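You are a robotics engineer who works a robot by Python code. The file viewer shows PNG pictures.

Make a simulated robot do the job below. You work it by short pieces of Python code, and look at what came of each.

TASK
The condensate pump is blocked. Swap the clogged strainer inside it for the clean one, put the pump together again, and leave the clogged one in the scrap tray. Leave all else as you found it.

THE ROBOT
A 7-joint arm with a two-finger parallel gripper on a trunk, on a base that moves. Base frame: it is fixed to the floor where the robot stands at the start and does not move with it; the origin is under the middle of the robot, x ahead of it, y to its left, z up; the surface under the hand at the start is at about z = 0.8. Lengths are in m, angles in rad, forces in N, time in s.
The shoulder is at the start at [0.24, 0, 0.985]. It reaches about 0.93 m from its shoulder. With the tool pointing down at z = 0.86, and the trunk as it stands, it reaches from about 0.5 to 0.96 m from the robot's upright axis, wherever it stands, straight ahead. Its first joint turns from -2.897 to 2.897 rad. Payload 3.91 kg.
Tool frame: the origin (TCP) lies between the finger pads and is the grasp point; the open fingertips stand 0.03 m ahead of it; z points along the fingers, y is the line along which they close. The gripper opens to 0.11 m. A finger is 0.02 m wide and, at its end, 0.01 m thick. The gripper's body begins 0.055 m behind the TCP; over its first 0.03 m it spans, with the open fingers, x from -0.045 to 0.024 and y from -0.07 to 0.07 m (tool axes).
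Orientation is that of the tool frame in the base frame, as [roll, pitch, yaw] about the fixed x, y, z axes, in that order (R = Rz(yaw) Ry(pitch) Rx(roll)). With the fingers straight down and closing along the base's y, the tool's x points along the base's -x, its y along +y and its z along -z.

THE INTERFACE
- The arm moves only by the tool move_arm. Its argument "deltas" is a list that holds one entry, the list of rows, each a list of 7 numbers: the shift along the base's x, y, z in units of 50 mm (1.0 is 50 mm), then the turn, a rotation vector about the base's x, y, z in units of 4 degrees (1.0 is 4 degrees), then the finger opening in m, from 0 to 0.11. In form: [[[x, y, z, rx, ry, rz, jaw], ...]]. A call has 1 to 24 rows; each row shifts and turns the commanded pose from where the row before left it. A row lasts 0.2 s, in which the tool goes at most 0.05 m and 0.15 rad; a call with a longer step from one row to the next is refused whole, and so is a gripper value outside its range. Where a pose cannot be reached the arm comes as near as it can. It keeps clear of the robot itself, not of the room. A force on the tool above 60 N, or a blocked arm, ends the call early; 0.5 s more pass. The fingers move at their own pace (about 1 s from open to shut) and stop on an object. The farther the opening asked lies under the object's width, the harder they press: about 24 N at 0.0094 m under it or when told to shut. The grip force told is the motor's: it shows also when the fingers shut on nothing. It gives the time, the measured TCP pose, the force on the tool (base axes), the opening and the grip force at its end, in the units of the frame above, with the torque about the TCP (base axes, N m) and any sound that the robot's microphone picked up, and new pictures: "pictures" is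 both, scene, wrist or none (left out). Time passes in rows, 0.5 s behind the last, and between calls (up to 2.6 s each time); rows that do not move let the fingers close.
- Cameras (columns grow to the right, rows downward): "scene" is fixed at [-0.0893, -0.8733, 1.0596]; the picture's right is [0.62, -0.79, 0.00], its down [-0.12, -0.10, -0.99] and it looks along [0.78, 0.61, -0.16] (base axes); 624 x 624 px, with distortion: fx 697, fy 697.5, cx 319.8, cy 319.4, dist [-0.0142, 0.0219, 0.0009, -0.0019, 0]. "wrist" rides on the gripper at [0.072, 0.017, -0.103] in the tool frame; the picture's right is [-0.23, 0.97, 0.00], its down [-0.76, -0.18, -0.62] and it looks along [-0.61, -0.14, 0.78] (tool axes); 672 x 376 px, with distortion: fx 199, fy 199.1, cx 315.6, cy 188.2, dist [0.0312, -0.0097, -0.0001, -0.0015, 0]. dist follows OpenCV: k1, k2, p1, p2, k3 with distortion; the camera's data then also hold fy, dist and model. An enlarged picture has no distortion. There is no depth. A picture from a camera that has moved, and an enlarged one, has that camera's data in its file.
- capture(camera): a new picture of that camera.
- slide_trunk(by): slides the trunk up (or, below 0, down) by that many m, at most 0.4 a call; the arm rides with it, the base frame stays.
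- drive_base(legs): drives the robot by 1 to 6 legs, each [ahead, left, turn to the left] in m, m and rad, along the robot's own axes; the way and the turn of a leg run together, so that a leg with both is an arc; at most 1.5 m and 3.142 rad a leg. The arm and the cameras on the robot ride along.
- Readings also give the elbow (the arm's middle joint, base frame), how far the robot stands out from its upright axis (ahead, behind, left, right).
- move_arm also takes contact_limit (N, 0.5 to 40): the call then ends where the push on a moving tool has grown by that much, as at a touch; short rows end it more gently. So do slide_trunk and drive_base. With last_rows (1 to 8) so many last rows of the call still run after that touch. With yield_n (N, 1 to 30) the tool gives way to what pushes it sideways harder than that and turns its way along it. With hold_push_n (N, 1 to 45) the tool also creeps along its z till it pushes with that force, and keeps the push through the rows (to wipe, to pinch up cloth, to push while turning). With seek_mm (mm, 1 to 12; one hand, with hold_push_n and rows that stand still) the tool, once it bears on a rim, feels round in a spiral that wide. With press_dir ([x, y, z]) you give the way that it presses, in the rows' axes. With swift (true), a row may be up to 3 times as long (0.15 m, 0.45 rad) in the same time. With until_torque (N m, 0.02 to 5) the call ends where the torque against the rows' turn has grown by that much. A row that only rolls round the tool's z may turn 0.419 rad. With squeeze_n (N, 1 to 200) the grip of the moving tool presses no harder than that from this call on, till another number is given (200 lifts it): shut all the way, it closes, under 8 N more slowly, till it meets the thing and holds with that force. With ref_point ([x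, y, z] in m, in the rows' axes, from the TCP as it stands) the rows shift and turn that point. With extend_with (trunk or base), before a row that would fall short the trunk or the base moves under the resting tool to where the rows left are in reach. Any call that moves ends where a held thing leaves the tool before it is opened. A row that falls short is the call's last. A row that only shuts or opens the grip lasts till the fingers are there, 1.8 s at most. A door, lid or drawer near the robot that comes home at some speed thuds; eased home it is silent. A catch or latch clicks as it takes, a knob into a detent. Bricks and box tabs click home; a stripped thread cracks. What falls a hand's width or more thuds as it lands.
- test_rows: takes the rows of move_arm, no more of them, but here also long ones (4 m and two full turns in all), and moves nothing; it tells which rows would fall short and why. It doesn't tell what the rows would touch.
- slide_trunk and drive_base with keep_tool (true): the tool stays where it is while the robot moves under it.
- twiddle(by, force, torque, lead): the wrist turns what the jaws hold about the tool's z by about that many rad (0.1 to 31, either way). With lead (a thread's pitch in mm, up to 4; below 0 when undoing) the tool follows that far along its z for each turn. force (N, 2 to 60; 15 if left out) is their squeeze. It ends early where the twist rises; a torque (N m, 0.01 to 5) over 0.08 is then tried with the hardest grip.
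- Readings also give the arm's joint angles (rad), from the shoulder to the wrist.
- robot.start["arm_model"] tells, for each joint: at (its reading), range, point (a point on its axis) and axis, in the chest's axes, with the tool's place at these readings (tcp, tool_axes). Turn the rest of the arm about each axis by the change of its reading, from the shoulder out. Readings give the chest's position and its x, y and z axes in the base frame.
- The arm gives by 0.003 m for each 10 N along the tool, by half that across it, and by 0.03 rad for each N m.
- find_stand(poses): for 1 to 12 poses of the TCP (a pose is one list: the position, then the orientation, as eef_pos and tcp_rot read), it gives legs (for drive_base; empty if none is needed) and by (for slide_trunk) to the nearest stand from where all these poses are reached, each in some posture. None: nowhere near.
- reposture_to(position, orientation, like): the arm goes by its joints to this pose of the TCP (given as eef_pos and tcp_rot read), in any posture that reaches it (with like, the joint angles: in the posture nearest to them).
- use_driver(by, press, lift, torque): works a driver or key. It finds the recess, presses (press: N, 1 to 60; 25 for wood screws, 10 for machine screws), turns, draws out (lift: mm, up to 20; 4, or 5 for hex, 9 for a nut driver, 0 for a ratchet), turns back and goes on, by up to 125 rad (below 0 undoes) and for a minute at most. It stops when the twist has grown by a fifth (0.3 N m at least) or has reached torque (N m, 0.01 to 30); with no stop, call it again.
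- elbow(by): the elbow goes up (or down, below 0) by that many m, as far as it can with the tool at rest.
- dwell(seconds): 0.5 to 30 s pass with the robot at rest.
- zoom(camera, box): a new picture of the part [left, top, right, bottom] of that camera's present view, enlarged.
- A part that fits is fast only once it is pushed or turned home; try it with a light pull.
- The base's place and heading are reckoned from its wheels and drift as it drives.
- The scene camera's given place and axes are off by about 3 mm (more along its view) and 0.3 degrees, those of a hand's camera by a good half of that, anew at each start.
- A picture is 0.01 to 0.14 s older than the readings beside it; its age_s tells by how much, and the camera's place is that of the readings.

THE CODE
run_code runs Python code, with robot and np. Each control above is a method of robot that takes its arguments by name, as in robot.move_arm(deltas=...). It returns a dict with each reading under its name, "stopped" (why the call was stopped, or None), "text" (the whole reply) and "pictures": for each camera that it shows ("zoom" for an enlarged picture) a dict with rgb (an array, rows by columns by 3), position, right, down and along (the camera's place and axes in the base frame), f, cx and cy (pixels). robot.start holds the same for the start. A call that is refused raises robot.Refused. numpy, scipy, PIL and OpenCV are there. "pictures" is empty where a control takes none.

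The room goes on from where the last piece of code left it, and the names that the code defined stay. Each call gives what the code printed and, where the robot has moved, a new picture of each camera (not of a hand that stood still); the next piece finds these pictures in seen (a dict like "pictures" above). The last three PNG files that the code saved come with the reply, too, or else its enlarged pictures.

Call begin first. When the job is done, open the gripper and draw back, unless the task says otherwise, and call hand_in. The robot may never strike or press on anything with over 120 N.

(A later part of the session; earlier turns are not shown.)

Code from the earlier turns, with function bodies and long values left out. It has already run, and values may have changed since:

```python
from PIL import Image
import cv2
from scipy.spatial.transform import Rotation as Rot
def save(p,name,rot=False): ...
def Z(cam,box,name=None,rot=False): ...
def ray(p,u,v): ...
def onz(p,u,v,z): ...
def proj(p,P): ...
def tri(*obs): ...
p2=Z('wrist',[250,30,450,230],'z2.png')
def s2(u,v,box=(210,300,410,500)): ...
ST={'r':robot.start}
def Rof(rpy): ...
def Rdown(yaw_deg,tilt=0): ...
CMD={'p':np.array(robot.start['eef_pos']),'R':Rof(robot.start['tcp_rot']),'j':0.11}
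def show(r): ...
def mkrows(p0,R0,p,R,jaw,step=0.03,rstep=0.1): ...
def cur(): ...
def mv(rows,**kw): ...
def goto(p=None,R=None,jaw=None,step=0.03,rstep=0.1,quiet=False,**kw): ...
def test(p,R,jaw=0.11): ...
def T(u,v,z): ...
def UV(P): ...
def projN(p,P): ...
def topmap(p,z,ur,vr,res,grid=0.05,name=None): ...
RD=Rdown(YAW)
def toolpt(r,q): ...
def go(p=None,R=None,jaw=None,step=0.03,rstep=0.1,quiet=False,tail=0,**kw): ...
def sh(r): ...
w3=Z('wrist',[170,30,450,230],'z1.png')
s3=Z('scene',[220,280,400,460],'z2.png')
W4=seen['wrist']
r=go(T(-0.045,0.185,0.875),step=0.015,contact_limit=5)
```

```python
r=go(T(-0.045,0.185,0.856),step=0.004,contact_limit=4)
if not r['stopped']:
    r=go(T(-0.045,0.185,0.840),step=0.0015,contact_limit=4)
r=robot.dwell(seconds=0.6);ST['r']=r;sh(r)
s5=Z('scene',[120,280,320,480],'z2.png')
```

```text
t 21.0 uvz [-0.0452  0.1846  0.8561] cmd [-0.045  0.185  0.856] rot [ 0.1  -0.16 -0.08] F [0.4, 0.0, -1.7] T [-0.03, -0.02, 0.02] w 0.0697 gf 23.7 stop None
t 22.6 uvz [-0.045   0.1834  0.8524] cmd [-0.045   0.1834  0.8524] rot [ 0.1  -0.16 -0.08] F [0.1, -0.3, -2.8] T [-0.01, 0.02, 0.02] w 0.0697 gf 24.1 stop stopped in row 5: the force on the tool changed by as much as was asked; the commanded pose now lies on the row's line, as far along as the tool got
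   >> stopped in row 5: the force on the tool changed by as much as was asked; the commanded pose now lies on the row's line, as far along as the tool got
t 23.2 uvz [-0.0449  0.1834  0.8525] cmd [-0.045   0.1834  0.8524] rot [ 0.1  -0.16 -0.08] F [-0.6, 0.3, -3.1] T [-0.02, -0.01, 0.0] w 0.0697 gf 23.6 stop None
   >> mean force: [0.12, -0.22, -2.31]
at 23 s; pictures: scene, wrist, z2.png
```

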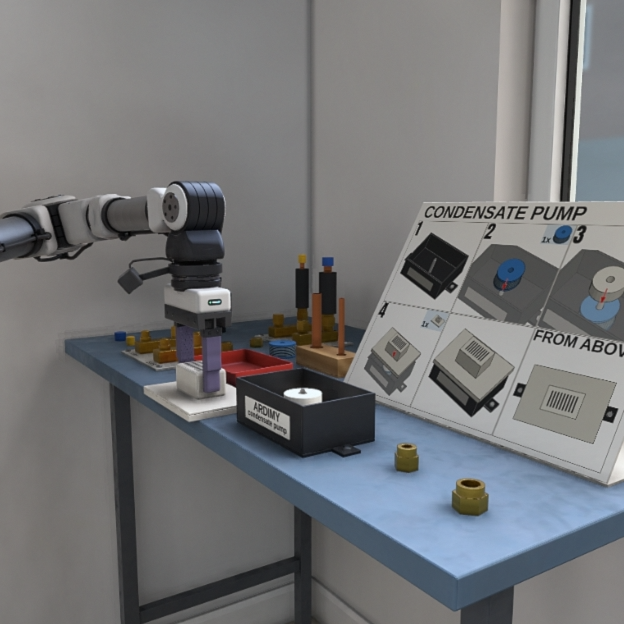

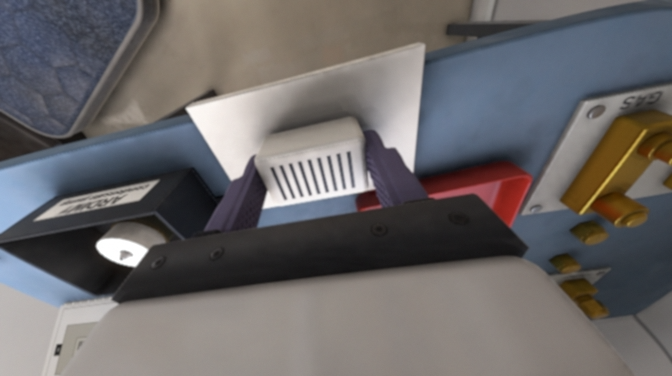

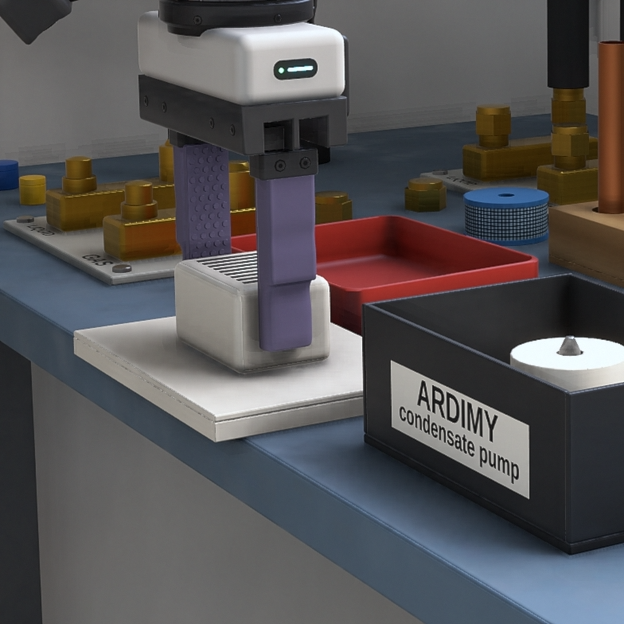

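```python
CMD['p']=T(-0.045,0.185,0.8524);CMD['R']=RD
def go(p=None,R=None,jaw=None,step=0.03,rstep=0.1,quiet=False,tail=0,**kw):
    p=CMD['p'].copy() if p is None else np.array(p,float)
    R=CMD['R'] if R is None else R
    if jaw is None: jaw=CMD['j']
    CMD['j']=jaw
    p0,R0=CMD['p'].copy(),CMD['R']
    rows=mkrows(p0,R0,p,R,jaw,step,rstep)+[[0,0,0,0,0,0,jaw]]*tail
    while rows:
        r=mv(rows[:24],**kw); rows=rows[24:]
        if r['stopped']: break
    if r['stopped']:
        pm,Rm=cur(); d=p-p0
        if np.linalg.norm(d)>1e-6:
            s=(pm-p0)@d/(d@d)
            CMD['p']=p0+s*d
            CMD['R']=Rot.from_rotvec((R*R0.inv()).as_rotvec()*np.clip(s,0,1))*R0
        else: CMD['p'],CMD['R']=pm,Rm
    else:
        CMD['p'],CMD['R']=p,R
    if not quiet: sh(r)
    return r
for i in range(4):
    r=go(CMD['p']-[0,0,0.0007],tail=3)
    mf=r.get('mean force')
    if mf[2]>-0.5:break
print(r.keys())
```

```text
t 24.1 uvz [-0.0449  0.1834  0.8523] cmd [-0.045   0.185   0.8517] rot [ 0.1  -0.16 -0.08] F [-0.4, -0.7, -0.6] T [-0.1, 0.09, 0.05] w 0.0697 gf 24.0 stop None
   >> mean force: [-0.04, -0.06, -0.75]
t 25.0 uvz [-0.045   0.1834  0.8523] cmd [-0.045  0.185  0.851] rot [ 0.1  -0.16 -0.08] F [0.2, 0.3, 3.8] T [0.25, 0.16, 0.01] w 0.0697 gf 23.7 stop None
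   >> mean force: [0.13, -0.09, 2.83]
dict_keys(['stopped', 'text', 'clock', 'eef_pos', 'tcp_rot', 'ft_force', 'mean force', 'ft_torque', 'gripper_width', 'finger_force', 'joint angles', 'elbow', "joints allow a turn about the tool's z of", 'trunk travel left (down, up)', 'robot x, y, heading', 'stands out', 'chest position', 'chest axes', 'pictures'])
at 25 s; pictures: scene, wrist
```

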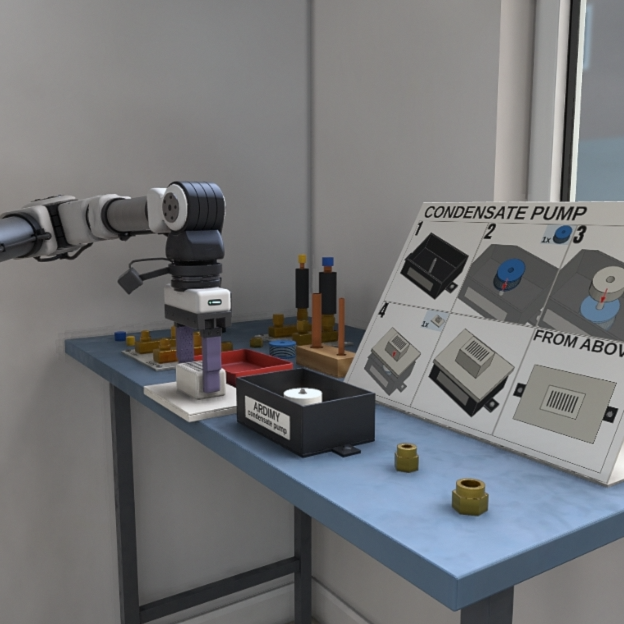

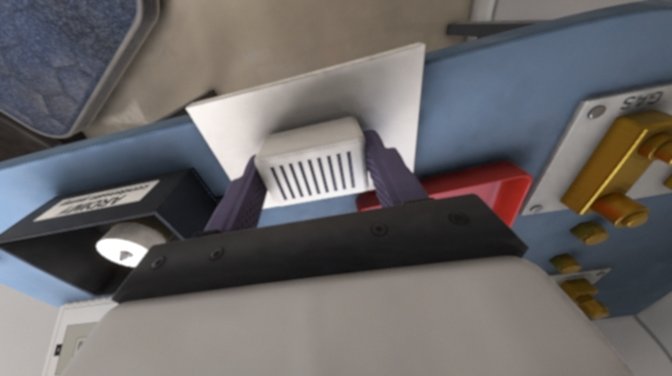

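```python
LIDPARK=T(-0.045,0.185,0.8516)
r=go(LIDPARK,jaw=0.0,quiet=True)
r=go(jaw=0.09,tail=2)
wl=Z('wrist',[170,30,450,230],'z1.png')
r=go(T(-0.045,0.185,0.95),step=0.015)
r=go(T(0.0,0.0,0.95),step=0.03,jaw=0.075,tail=1)
Wa=robot.capture(camera='wrist')['pictures']['wrist']
wa=Z('wrist',[220,50,420,180],'z2.png')
sa=Z('scene',[230,350,380,470],'z3.png')
```

```text
t 27.0 uvz [-0.045   0.1835  0.8524] cmd [-0.045   0.185   0.8516] rot [ 0.1  -0.16 -0.08] F [-0.1, 0.3, 0.1] T [-0.01, 0.0, 0.0] w 0.0899 gf 0.1 stop None
   >> mean force: [0.01, -0.15, -0.46]
t 28.9 uvz [-0.045   0.1846  0.9505] cmd [-0.045  0.185  0.95 ] rot [-0.   -0.12 -0.26] F [1.2, 0.1, -0.5] T [0.01, 0.02, -0.02] w 0.0899 gf 0.0 stop None
t 30.8 uvz [2.200e-03 1.000e-04 9.514e-01] cmd [0.   0.   0.95] rot [0.   0.12 0.26] F [0.1, 0.3, 0.3] T [0.01, 0.01, 0.01] w 0.0748 gf 0.1 stop None
at 31 s; pictures: scene, wrist, z1.png, z2.png, z3.png
```

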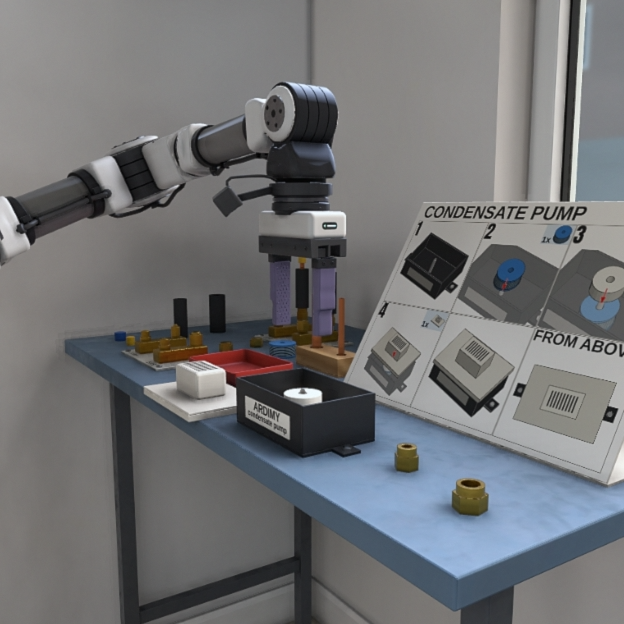

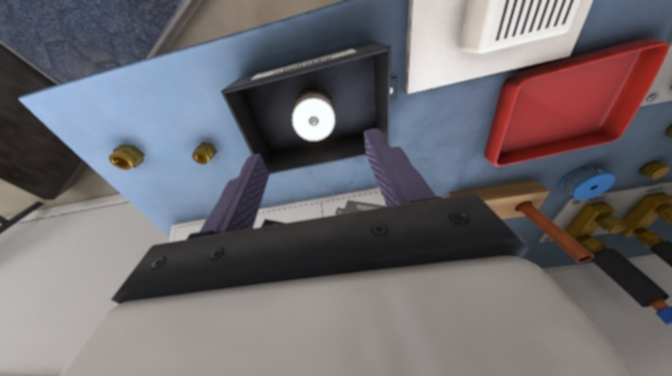

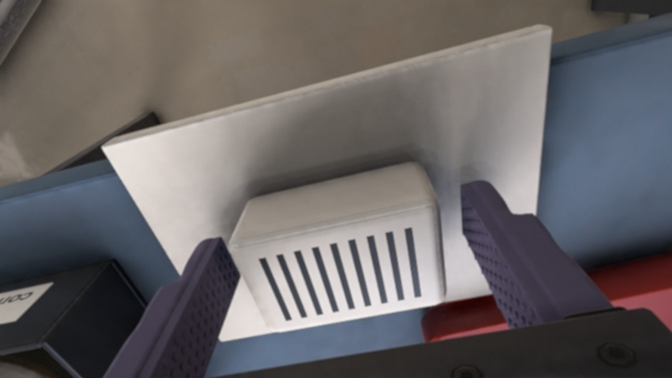

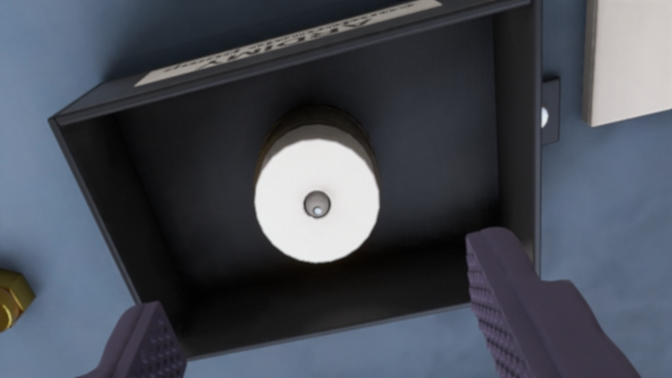

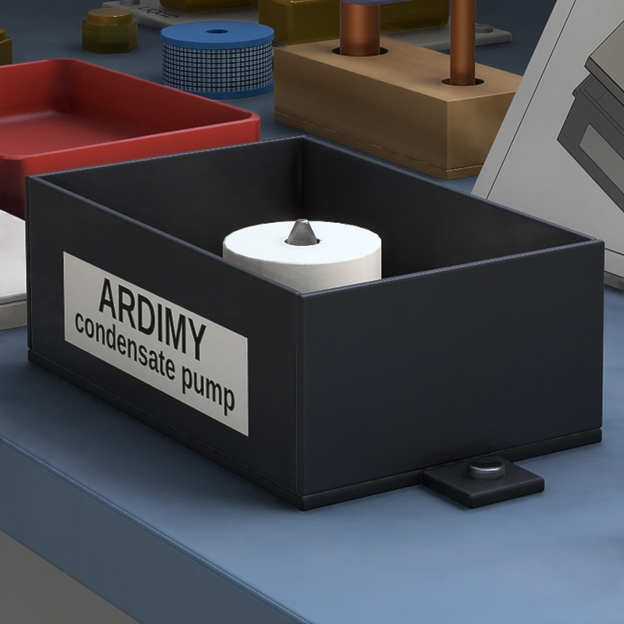

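```python
X,e=tri((wa,318,211),(sa,302,220));print('tip',UV(X),e)
X,e=tri((wa,317,204),(sa,302,241));print('float top',UV(X),e); zf=X[2]
def circ(P):
    P=np.array(P);A=np.c_[2*P[:,0],2*P[:,1],np.ones(len(P))];b=(P[:,:2]**2).sum(1)
    c=np.linalg.lstsq(A,b,rcond=None)[0];rr=np.sqrt(c[2]+c[0]**2+c[1]**2)
    return c[:2],rr,np.std(np.linalg.norm(P[:,:2]-c[:2],axis=1))
def blobcirc(p,mask,z,seed):
    n,lab=cv2.connectedComponents(mask.astype(np.uint8));m=(lab==lab[seed[1],seed[0]]).astype(np.uint8)
    cs,_=cv2.findContours(m,cv2.RETR_EXTERNAL,cv2.CHAIN_APPROX_NONE);c=max(cs,key=len)[:,0,:]
    P=[UV(onz(p,u,v,z)) for u,v in c[::3]]
    return circ(P)
g=wa['rgb'].astype(float).mean(2)
print(blobcirc(wa,g>205,zf,(290,200)))
for nm,a,b in [('near-v',(49,119),(303,294)),('near+v',(541,-3),(26,177)),('far-v',(176,362),(604,241))]:
    X,e=tri((wa,*a),(sa,*b));print(nm,UV(X),e)
print('clean top',UV(tri((sa,217,32),(p2,372,286))[0]))
d=np.linalg.norm(T(0.19,0.36,0.82)-sa['position']);print('clean dia',113/sa['f']*d,'h',50/sa['f']*d)
d=np.linalg.norm(T(0,0,0.85)-sa['position']);print('float dia',159/sa['f']*d,'hole',37/sa['f']*d,'post',30/sa['f']*d)
```

```text
tip [-6.00e-04 -3.00e-04  8.57e-01] [0.0003370100813043582, 0.00033701008130441627]
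float top [-9.000e-04 -7.000e-04  8.511e-01] [0.0003908753083599173, 0.00039087530835981435]
(array([-0.00122492, -0.00068194]), np.float64(0.02102555984328601), np.float64(0.00011893849748186421))
near-v [-0.0473 -0.0736  0.8605] [0.0009734463133271518, 0.0009734463133270835]
near+v [-0.0471  0.073   0.8607] [0.0009578978095479207, 0.0009578978095478719]
far-v [ 0.0481 -0.0712  0.8584] [0.0019904009203562654, 0.0019904009203564723]
clean top [0.1896 0.3658 0.832 ]
clean dia 0.047246833727442844 h 0.020905678640461434
float dia 0.04439765878453086 hole 0.010331530660551208 post 0.008376916751798276
at 31 s; pictures: none, as the robot has not moved
```

```python
r=go(T(-0.035,0.0,0.91),step=0.015,tail=1)
wb=Z('wrist',[260,110,380,200],'z2.png')
Image.fromarray((255*(wb['rgb']/255.)**0.55).astype(np.uint8)).save('z3.png')
```

```text
t 31.9 uvz [-0.0338 -0.0012  0.9109] cmd [-0.035  0.     0.91 ] rot [-0.09  0.03  0.26] F [0.1, 0.1, -0.5] T [0.01, 0.0, -0.02] w 0.0748 gf 0.2 stop None
at 32 s; pictures: scene, wrist, z2.png, z3.png
```

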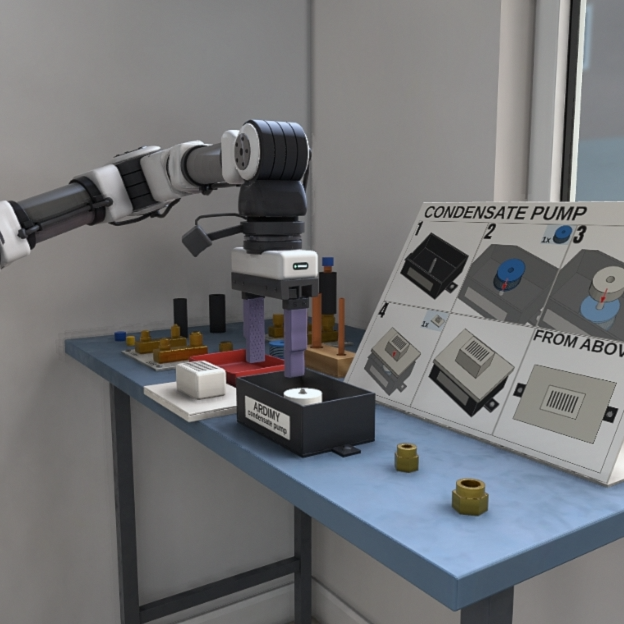

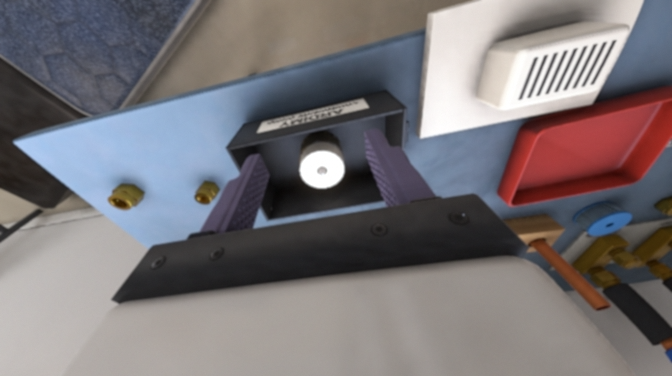

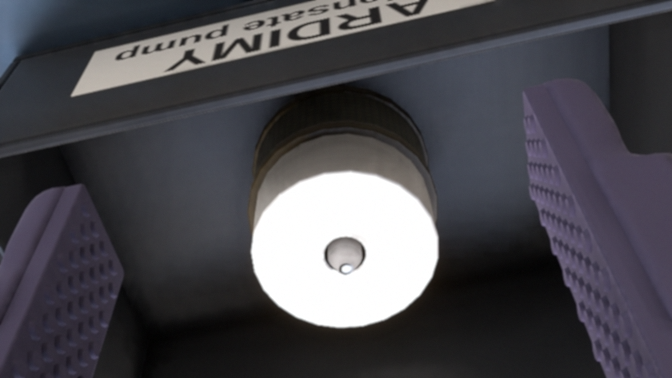

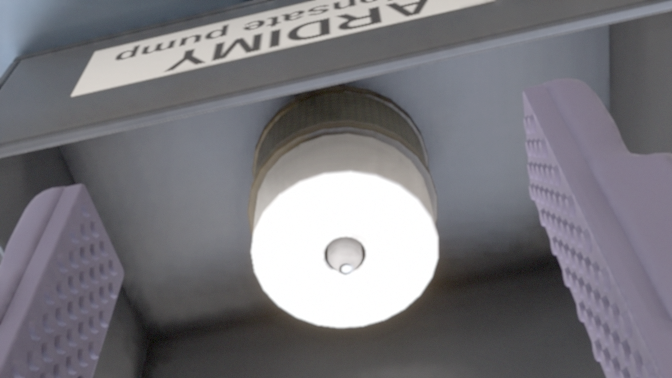

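```python
print(tri((wa,318,211),(wb,346,269)), UV(tri((wa,317,204),(wb,345,254))[0]))
for z in (0.845,0.848,0.851):
    print(z,blobcirc(wb,wb['rgb'].astype(float).mean(2)>235,z,(300,260)),blobcirc(wa,g>205,z,(290,200)))
def drawc(p,specs,name,gam=0.55,scale=2):
    im=(255*(p['rgb']/255.)**gam).astype(np.uint8)
    im=cv2.resize(im,None,fx=scale,fy=scale,interpolation=cv2.INTER_CUBIC)
    for (u,v,z,rad,col) in specs:
        for a in np.linspace(0,2*np.pi,48,endpoint=False):
            q=(proj(p,T(u+rad*np.cos(a),v+rad*np.sin(a),z))+0.5)*scale-0.5
            cv2.circle(im,(int(round(q[0])),int(round(q[1]))),1,col,-1)
    Image.fromarray(im).save(name)
c,rr,_=blobcirc(wb,wb['rgb'].astype(float).mean(2)>235,0.848,(300,260))
drawc(wb,[(c[0],c[1],0.848,rr,(255,0,0)),(c[0],c[1],0.828,rr,(0,255,0)),(c[0],c[1],0.828,0.024,(0,0,255)),(c[0],c[1],0.804,0.024,(255,255,0))],'z1.png')
```

```text
(array([ 0.51540653, -0.37837162,  0.8515089 ]), [0.0004314184456807406, 0.00043141844568080534]) [ 5.00e-04 -1.20e-03  8.46e-01]
0.845 (array([ 0.00118982, -0.00184702]), np.float64(0.021814452334219844), np.float64(0.00012906516368793057)) (array([ 0.00091836, -0.00121358]), np.float64(0.021656710217192128), np.float64(0.00012335209154606619))
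0.848 (array([-0.00078075, -0.00151541]), np.float64(0.021425656105046438), np.float64(0.00012955428302219407)) (array([-0.00013946, -0.0009519 ]), np.float64(0.02134888582868898), np.float64(0.0001233937396308486))
0.851 (array([-0.00275219, -0.00117884]), np.float64(0.02102991506529753), np.float64(0.00012455466823153746)) (array([-0.00119452, -0.00068783]), np.float64(0.021030332527370327), np.float64(0.00012384220772065693))
at 32 s; pictures: z1.png
```

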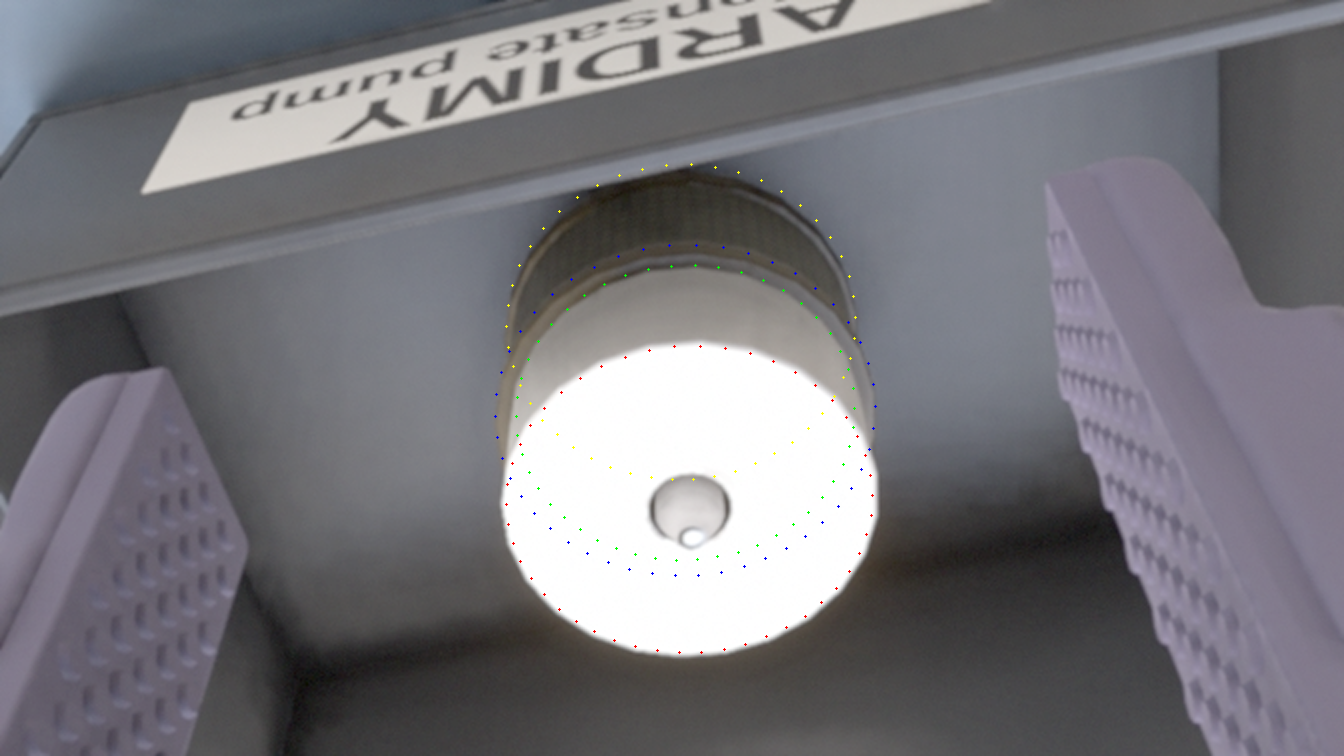

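```python
r=go(T(0.0,-0.0005,0.91),jaw=0.065,step=0.015)
r=go(T(0.0,-0.0005,0.863),step=0.006,contact_limit=4,tail=1)
wc0=Z('wrist',[260,100,380,190],'z1.png')
if not r['stopped']:
    r=go(jaw=0.0,tail=4,squeeze_n=12)
wc=Z('wrist',[260,100,380,190],'z2.png')
sc=Z('scene',[250,340,360,440],'z3.png')
```

```text
t 32.9 uvz [8.000e-04 3.000e-04 9.099e-01] cmd [-0.0e+00 -5.0e-04  9.1e-01] rot [0.   0.12 0.26] F [0.6, 0.7, -0.4] T [0.02, 0.03, -0.01] w 0.0647 gf 0.0 stop None
t 35.2 uvz [1.500e-03 1.000e-04 8.633e-01] cmd [-0.00e+00 -5.00e-04  8.63e-01] rot [-0.09  0.03  0.26] F [-0.1, -0.3, 0.5] T [0.02, 0.0, -0.02] w 0.0647 gf 0.1 stop None
t 37.4 uvz [1.500e-03 1.000e-04 8.632e-01] cmd [-0.00e+00 -5.00e-04  8.63e-01] rot [-0.09  0.03  0.26] F [0.7, 0.2, 0.2] T [0.0, -0.01, 0.0] w 0.0432 gf 11.7 stop None
   >> mean force: [-0.03, 0.19, 0.05]
at 37 s; pictures: scene, wrist, z1.png, z2.png, z3.png
```

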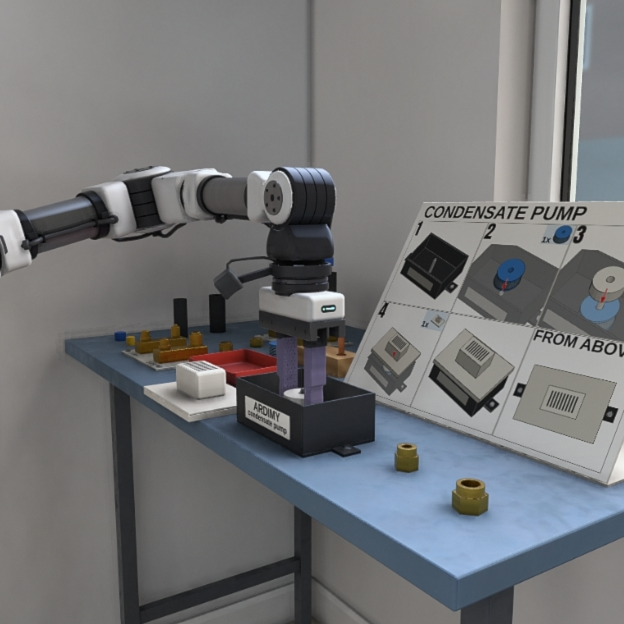

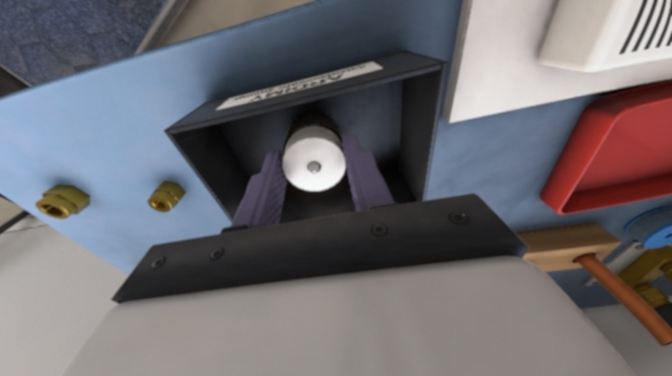

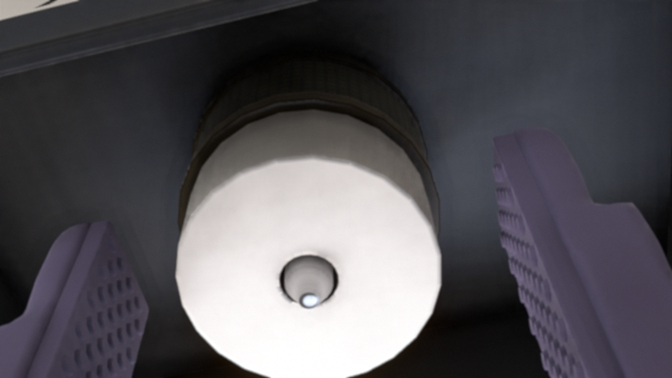

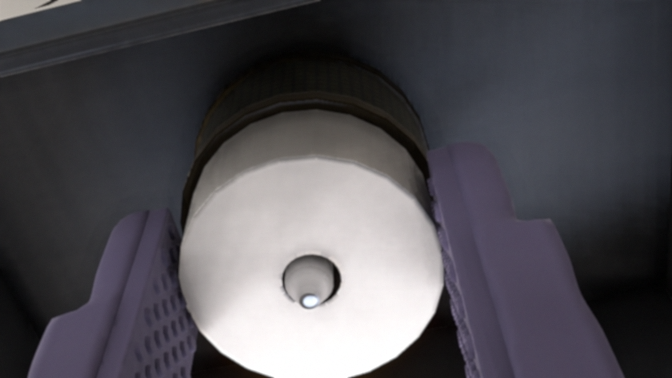

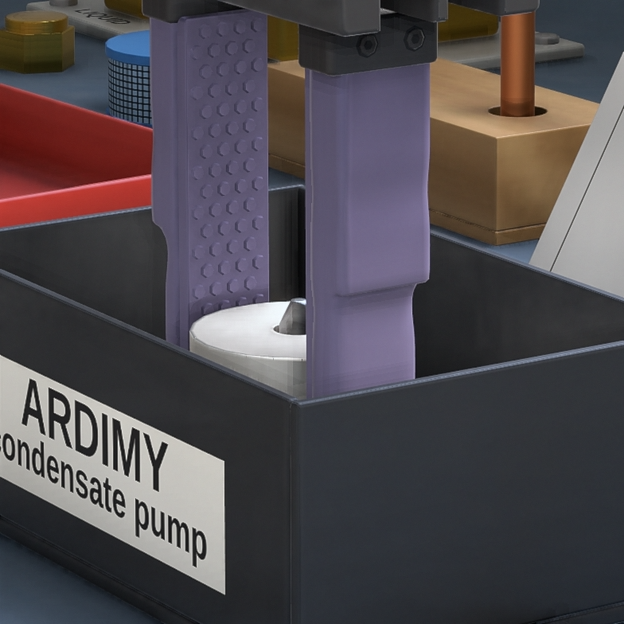

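```python
FLOATGRIP=CMD['p'].copy(); W_floathome=wc
r=go(T(0,-0.0008,0.895),step=0.004,contact_limit=5,tail=1)
if not r['stopped']:
    r=go(T(0,-0.0008,0.935),step=0.01,tail=3)
wd=Z('wrist',[260,100,380,190],'z2.png')
sd=Z('scene',[250,320,360,430],'z3.png')
```

```text
t 39.6 uvz [0.0011 0.0015 0.8957] cmd [-0.00e+00 -8.00e-04  8.95e-01] rot [-0.   -0.12  0.26] F [0.0, -0.1, -0.2] T [-0.01, -0.01, -0.02] w 0.0432 gf 11.6 stop None
t 41.1 uvz [5.000e-04 1.000e-04 9.348e-01] cmd [-0.00e+00 -8.00e-04  9.35e-01] rot [ 0.01 -0.07  0.26] F [-0.2, -0.4, -0.7] T [-0.02, -0.01, -0.02] w 0.0432 gf 11.7 stop None
   >> mean force: [0.23, 0.29, -0.26]
at 41 s; pictures: scene, wrist, z2.png, z3.png
```

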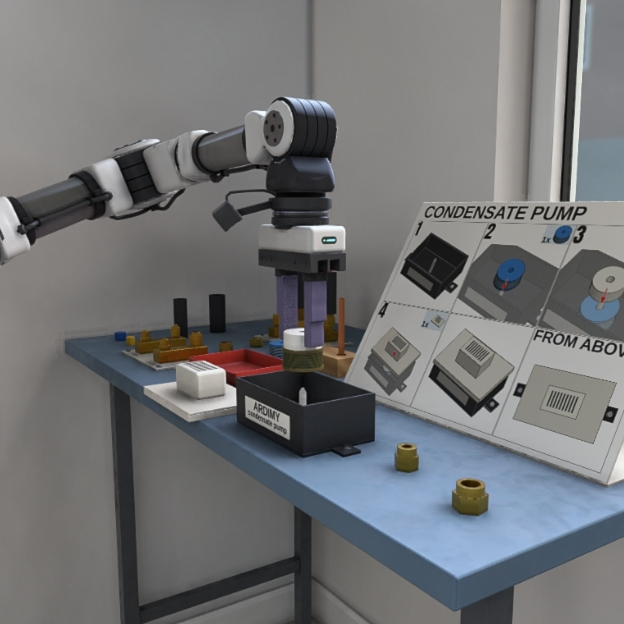

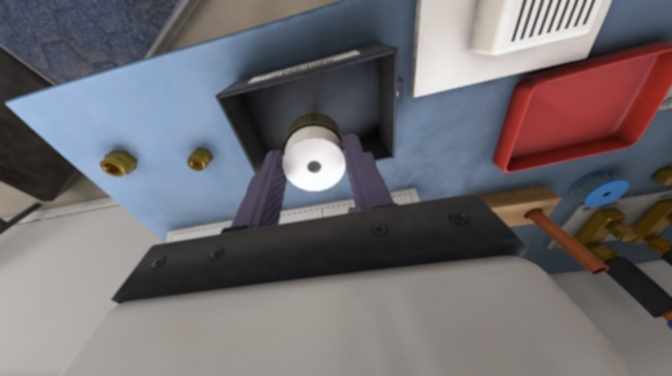

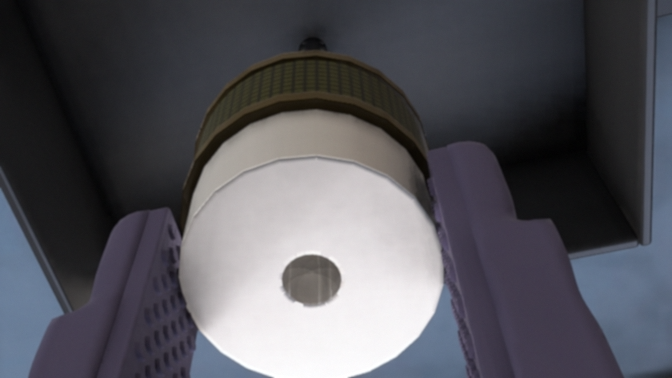

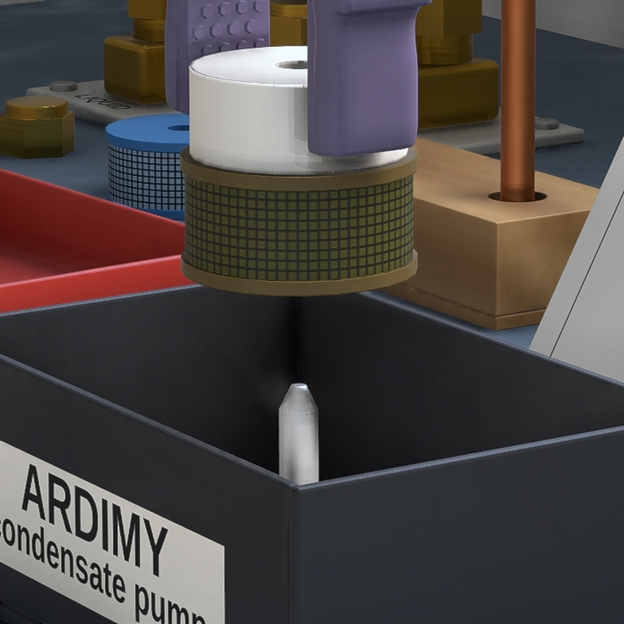

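```python
r=go(T(0,-0.001,0.915),step=0.007,contact_limit=3)
if not r['stopped']:
    r=go(T(0,-0.001,0.891),step=0.004,contact_limit=3,tail=2)
we=Z('wrist',[260,100,380,190],'z2.png')
se=Z('scene',[250,340,360,440],'z3.png')
```

```text
t 42.3 uvz [ 2.000e-04 -0.000e+00  9.149e-01] cmd [-0.    -0.001  0.915] rot [ 0.01 -0.07  0.26] F [0.1, -0.6, 0.3] T [0.03, -0.03, 0.01] w 0.0432 gf 11.6 stop None
t 44.1 uvz [ 7.000e-04 -7.000e-04  8.902e-01] cmd [-0.    -0.001  0.891] rot [ 0.01 -0.07  0.26] F [-0.6, 0.2, -0.5] T [-0.02, 0.01, 0.02] w 0.0432 gf 11.9 stop None
   >> mean force: [-0.27, 0.02, -0.34]
at 44 s; pictures: scene, wrist, z2.png, z3.png
```

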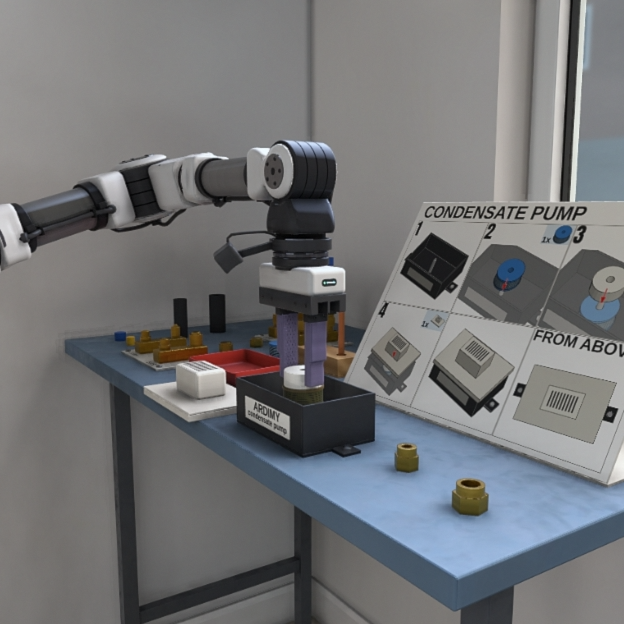

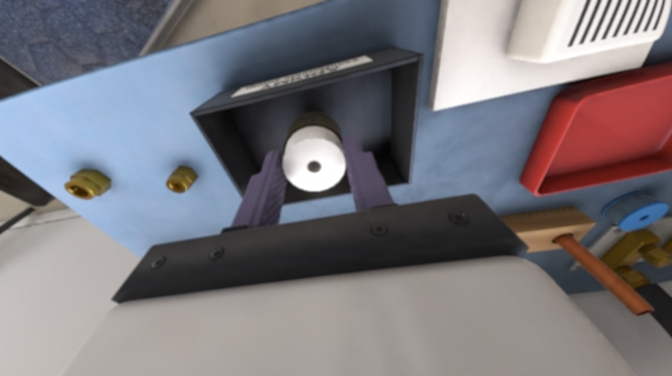

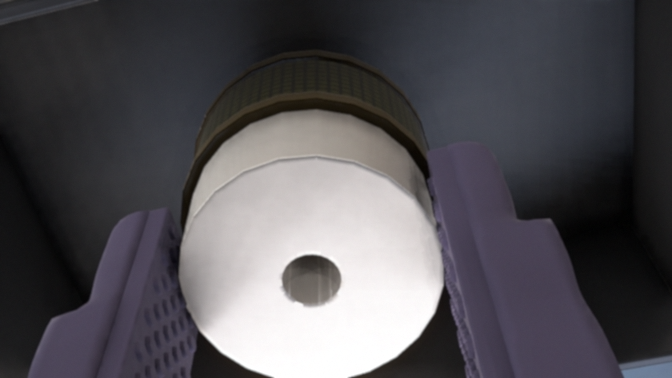

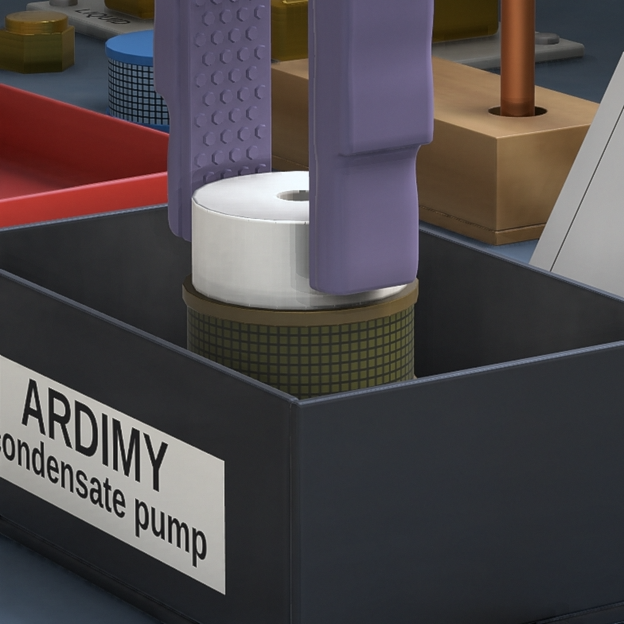

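```python
r=go(T(0,0.007,0.8905),step=0.0007,contact_limit=6,tail=2)
wf=Z('wrist',[260,100,380,190],'z2.png')
sf=Z('scene',[250,340,360,440],'z3.png')
```

```text
t 47.1 uvz [0.001  0.0068 0.8912] cmd [0.     0.007  0.8905] rot [ 0.01 -0.07  0.26] F [-0.2, 0.4, -0.5] T [-0.02, 0.02, 0.01] w 0.0432 gf 11.6 stop None
   >> mean force: [0.52, 0.09, -0.12]
at 47 s; pictures: scene, wrist, z2.png, z3.png
```

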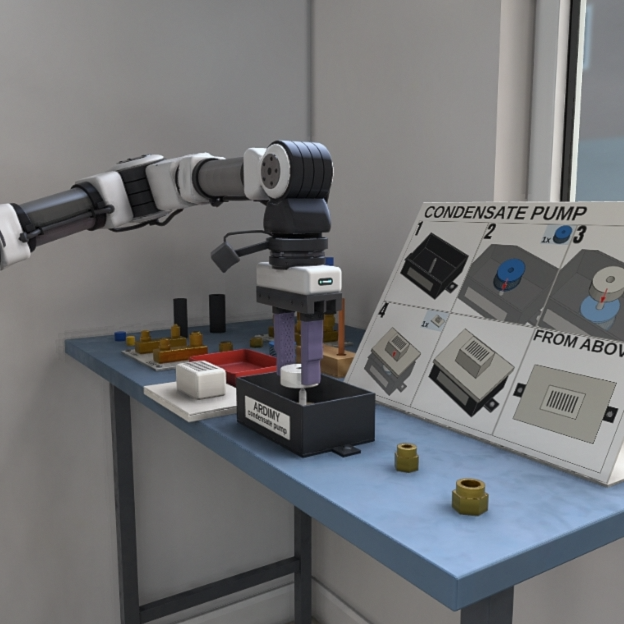

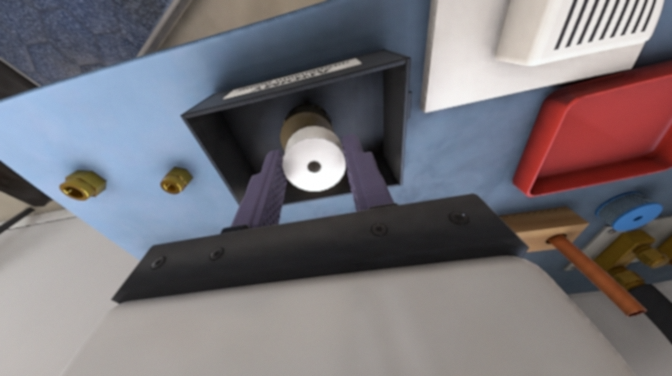

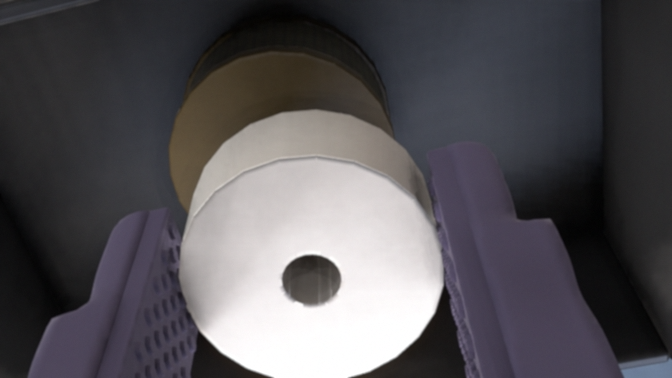

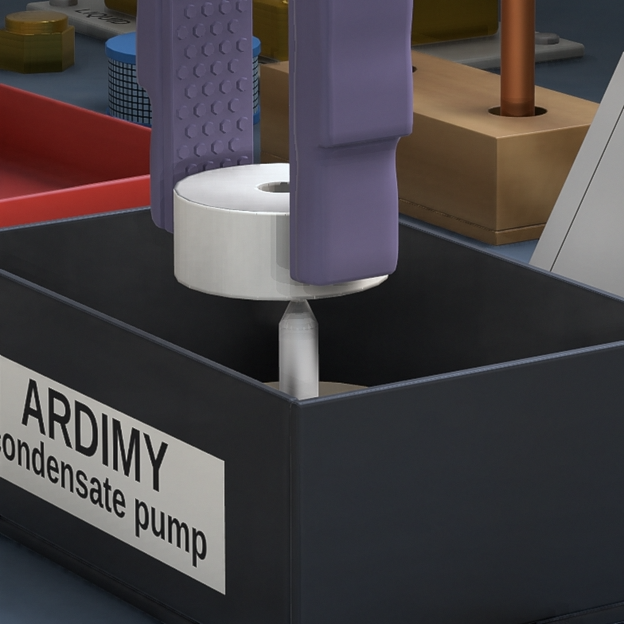

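```python
r=go(T(0,0.007,0.93),step=0.012,quiet=True)
r=go(T(0.07,0.138,0.93),step=0.02,quiet=True)
r=go(T(0.07,0.138,0.848),step=0.012,contact_limit=3)
if not r['stopped']:
    r=go(T(0.07,0.138,0.828),step=0.001,contact_limit=2.5)
r=go(tail=3)
wg=Z('wrist',[260,100,380,190],'z2.png')
```

```text
t 54.0 uvz [0.0708 0.1378 0.8495] cmd [0.07  0.138 0.848] rot [ 0.01 -0.07  0.26] F [0.1, -0.8, 0.1] T [0.02, 0.01, -0.05] w 0.0432 gf 12.1 stop None
t 57.9 uvz [0.0712 0.14   0.8353] cmd [0.07   0.138  0.8353] rot [ 0.01 -0.07  0.26] F [0.6, 0.4, -0.1] T [0.01, -0.02, 0.01] w 0.0432 gf 11.7 stop stopped in row 17: the force on the tool changed by as much as was asked; the commanded pose now lies on the row's line, as far along as the tool got
   >> stopped in row 17: the force on the tool changed by as much as was asked; the commanded pose now lies on the row's line, as far along as the tool got
t 58.7 uvz [0.0712 0.14   0.8353] cmd [0.07   0.138  0.8353] rot [ 0.01 -0.07  0.26] F [-0.3, 0.0, 1.0] T [-0.02, 0.0, -0.02] w 0.0432 gf 11.8 stop None
   >> mean force: [-0.07, -0.19, 0.21]
at 59 s; pictures: scene, wrist, z2.png
```

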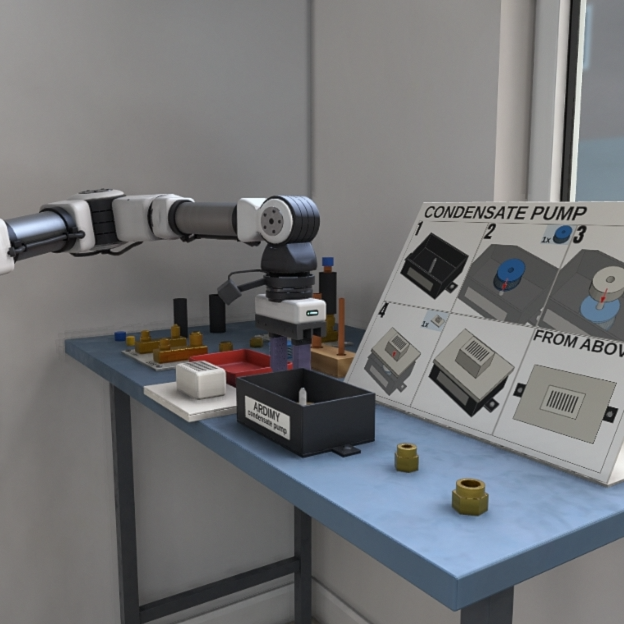

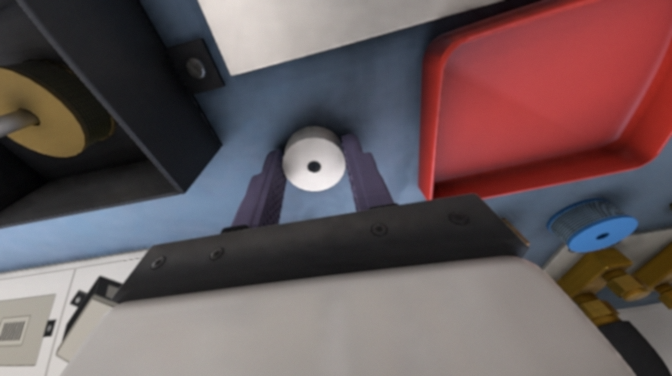

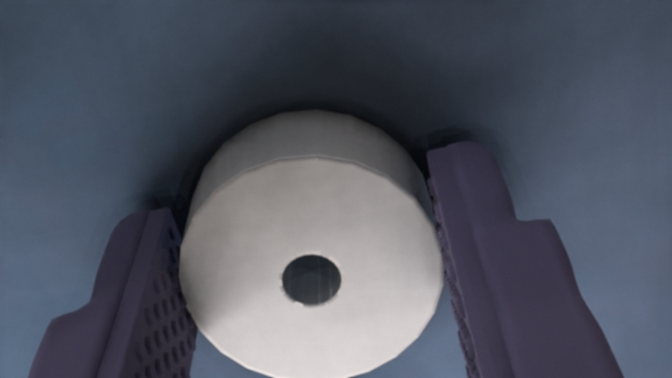

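```python
FLOATPARK=CMD['p'].copy()
r=go(jaw=0.062,tail=2)
wg2=Z('wrist',[260,100,380,190],'z1.png')
r=go(T(0.07,0.138,0.92),step=0.015,quiet=True)
r=go(T(0.0,-0.001,0.92),step=0.025,jaw=0.066,tail=1)
wh0=Z('wrist',[260,80,380,170],'z2.png')
r=go(T(0.0,-0.001,0.839),step=0.008,contact_limit=4,tail=1)
wh=Z('wrist',[260,100,380,190],'z3.png')
```

```text
t 60.1 uvz [0.0712 0.14   0.8352] cmd [0.07   0.138  0.8353] rot [ 0.01 -0.07  0.26] F [0.0, -0.2, 0.0] T [0.02, -0.03, 0.02] w 0.062 gf 0.0 stop None
   >> mean force: [0.24, -0.08, 0.15]
t 63.6 uvz [ 2.0e-04 -1.2e-03  9.2e-01] cmd [-0.    -0.001  0.92 ] rot [ 0.07 -0.08  0.09] F [-1.1, -0.1, 0.4] T [-0.01, -0.02, 0.02] w 0.0662 gf 0.1 stop None
t 67.3 uvz [ 0.0011 -0.0013  0.8383] cmd [-0.    -0.001  0.839] rot [-0.05 -0.04  0.09] F [-0.2, 0.4, 0.2] T [0.01, -0.01, -0.01] w 0.0662 gf 0.0 stop None
at 67 s; pictures: scene, wrist, z1.png, z2.png, z3.png
```

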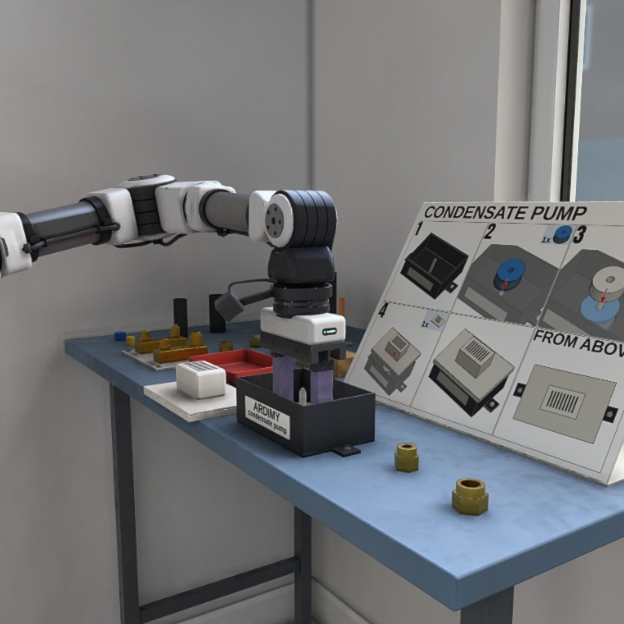

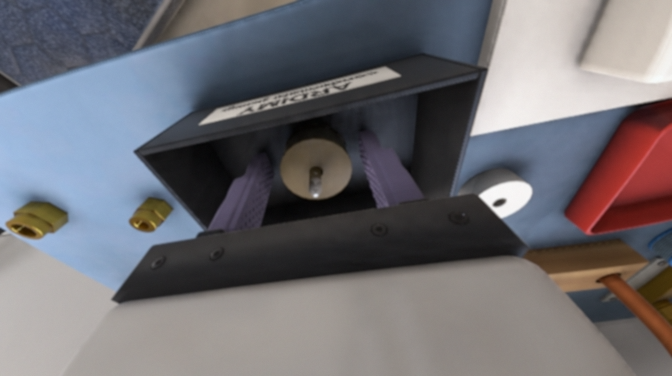

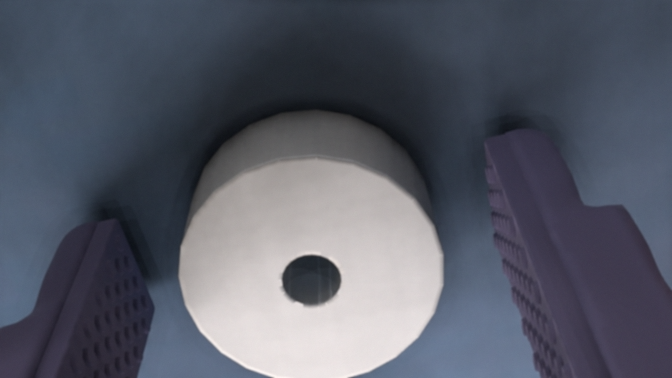

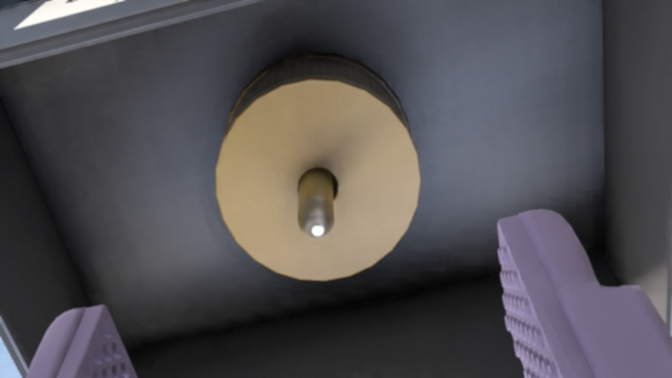

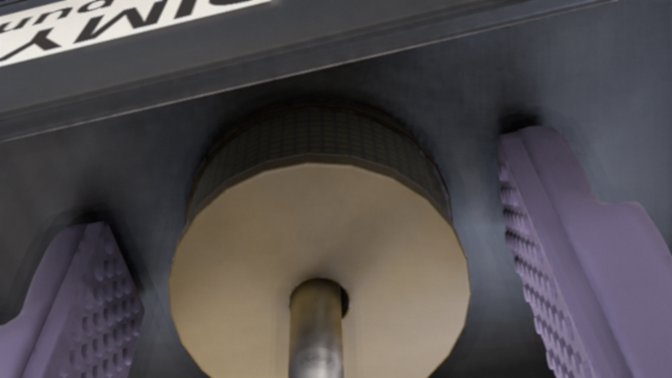

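```python
r=go(T(0.0,-0.001,0.838),jaw=0.0,tail=4,squeeze_n=14)
wi=Z('wrist',[260,110,380,210],'z1.png')
STRGRIP=CMD['p'].copy()
r=go(T(0,-0.001,0.895),step=0.005,contact_limit=5,tail=1)
if not r['stopped']:
    r=go(T(0,-0.001,0.92),step=0.01,tail=3)
wj=Z('wrist',[260,110,380,210],'z2.png')
sj=Z('scene',[250,320,360,430],'z3.png')
```

```text
t 68.4 uvz [7.000e-04 5.000e-04 8.359e-01] cmd [-0.    -0.001  0.838] rot [-0.05 -0.04  0.09] F [-0.2, 0.0, -0.7] T [0.01, -0.04, -0.04] w 0.0472 gf 11.6 stop None
   >> mean force: [0.13, -0.08, 0.08]
t 71.2 uvz [5.000e-04 2.000e-04 8.946e-01] cmd [-0.    -0.001  0.895] rot [-0.05 -0.04  0.09] F [0.5, -0.1, -0.8] T [0.03, 0.01, 0.02] w 0.0468 gf 14.4 stop None
t 72.5 uvz [ 1.700e-03 -4.000e-04  9.204e-01] cmd [-0.    -0.001  0.92 ] rot [-0.05 -0.04  0.09] F [-0.8, 0.3, 0.1] T [0.02, 0.01, 0.01] w 0.0468 gf 13.6 stop None
   >> mean force: [0.08, -0.14, 0.14]
at 73 s; pictures: scene, wrist, z1.png, z2.png, z3.png
```

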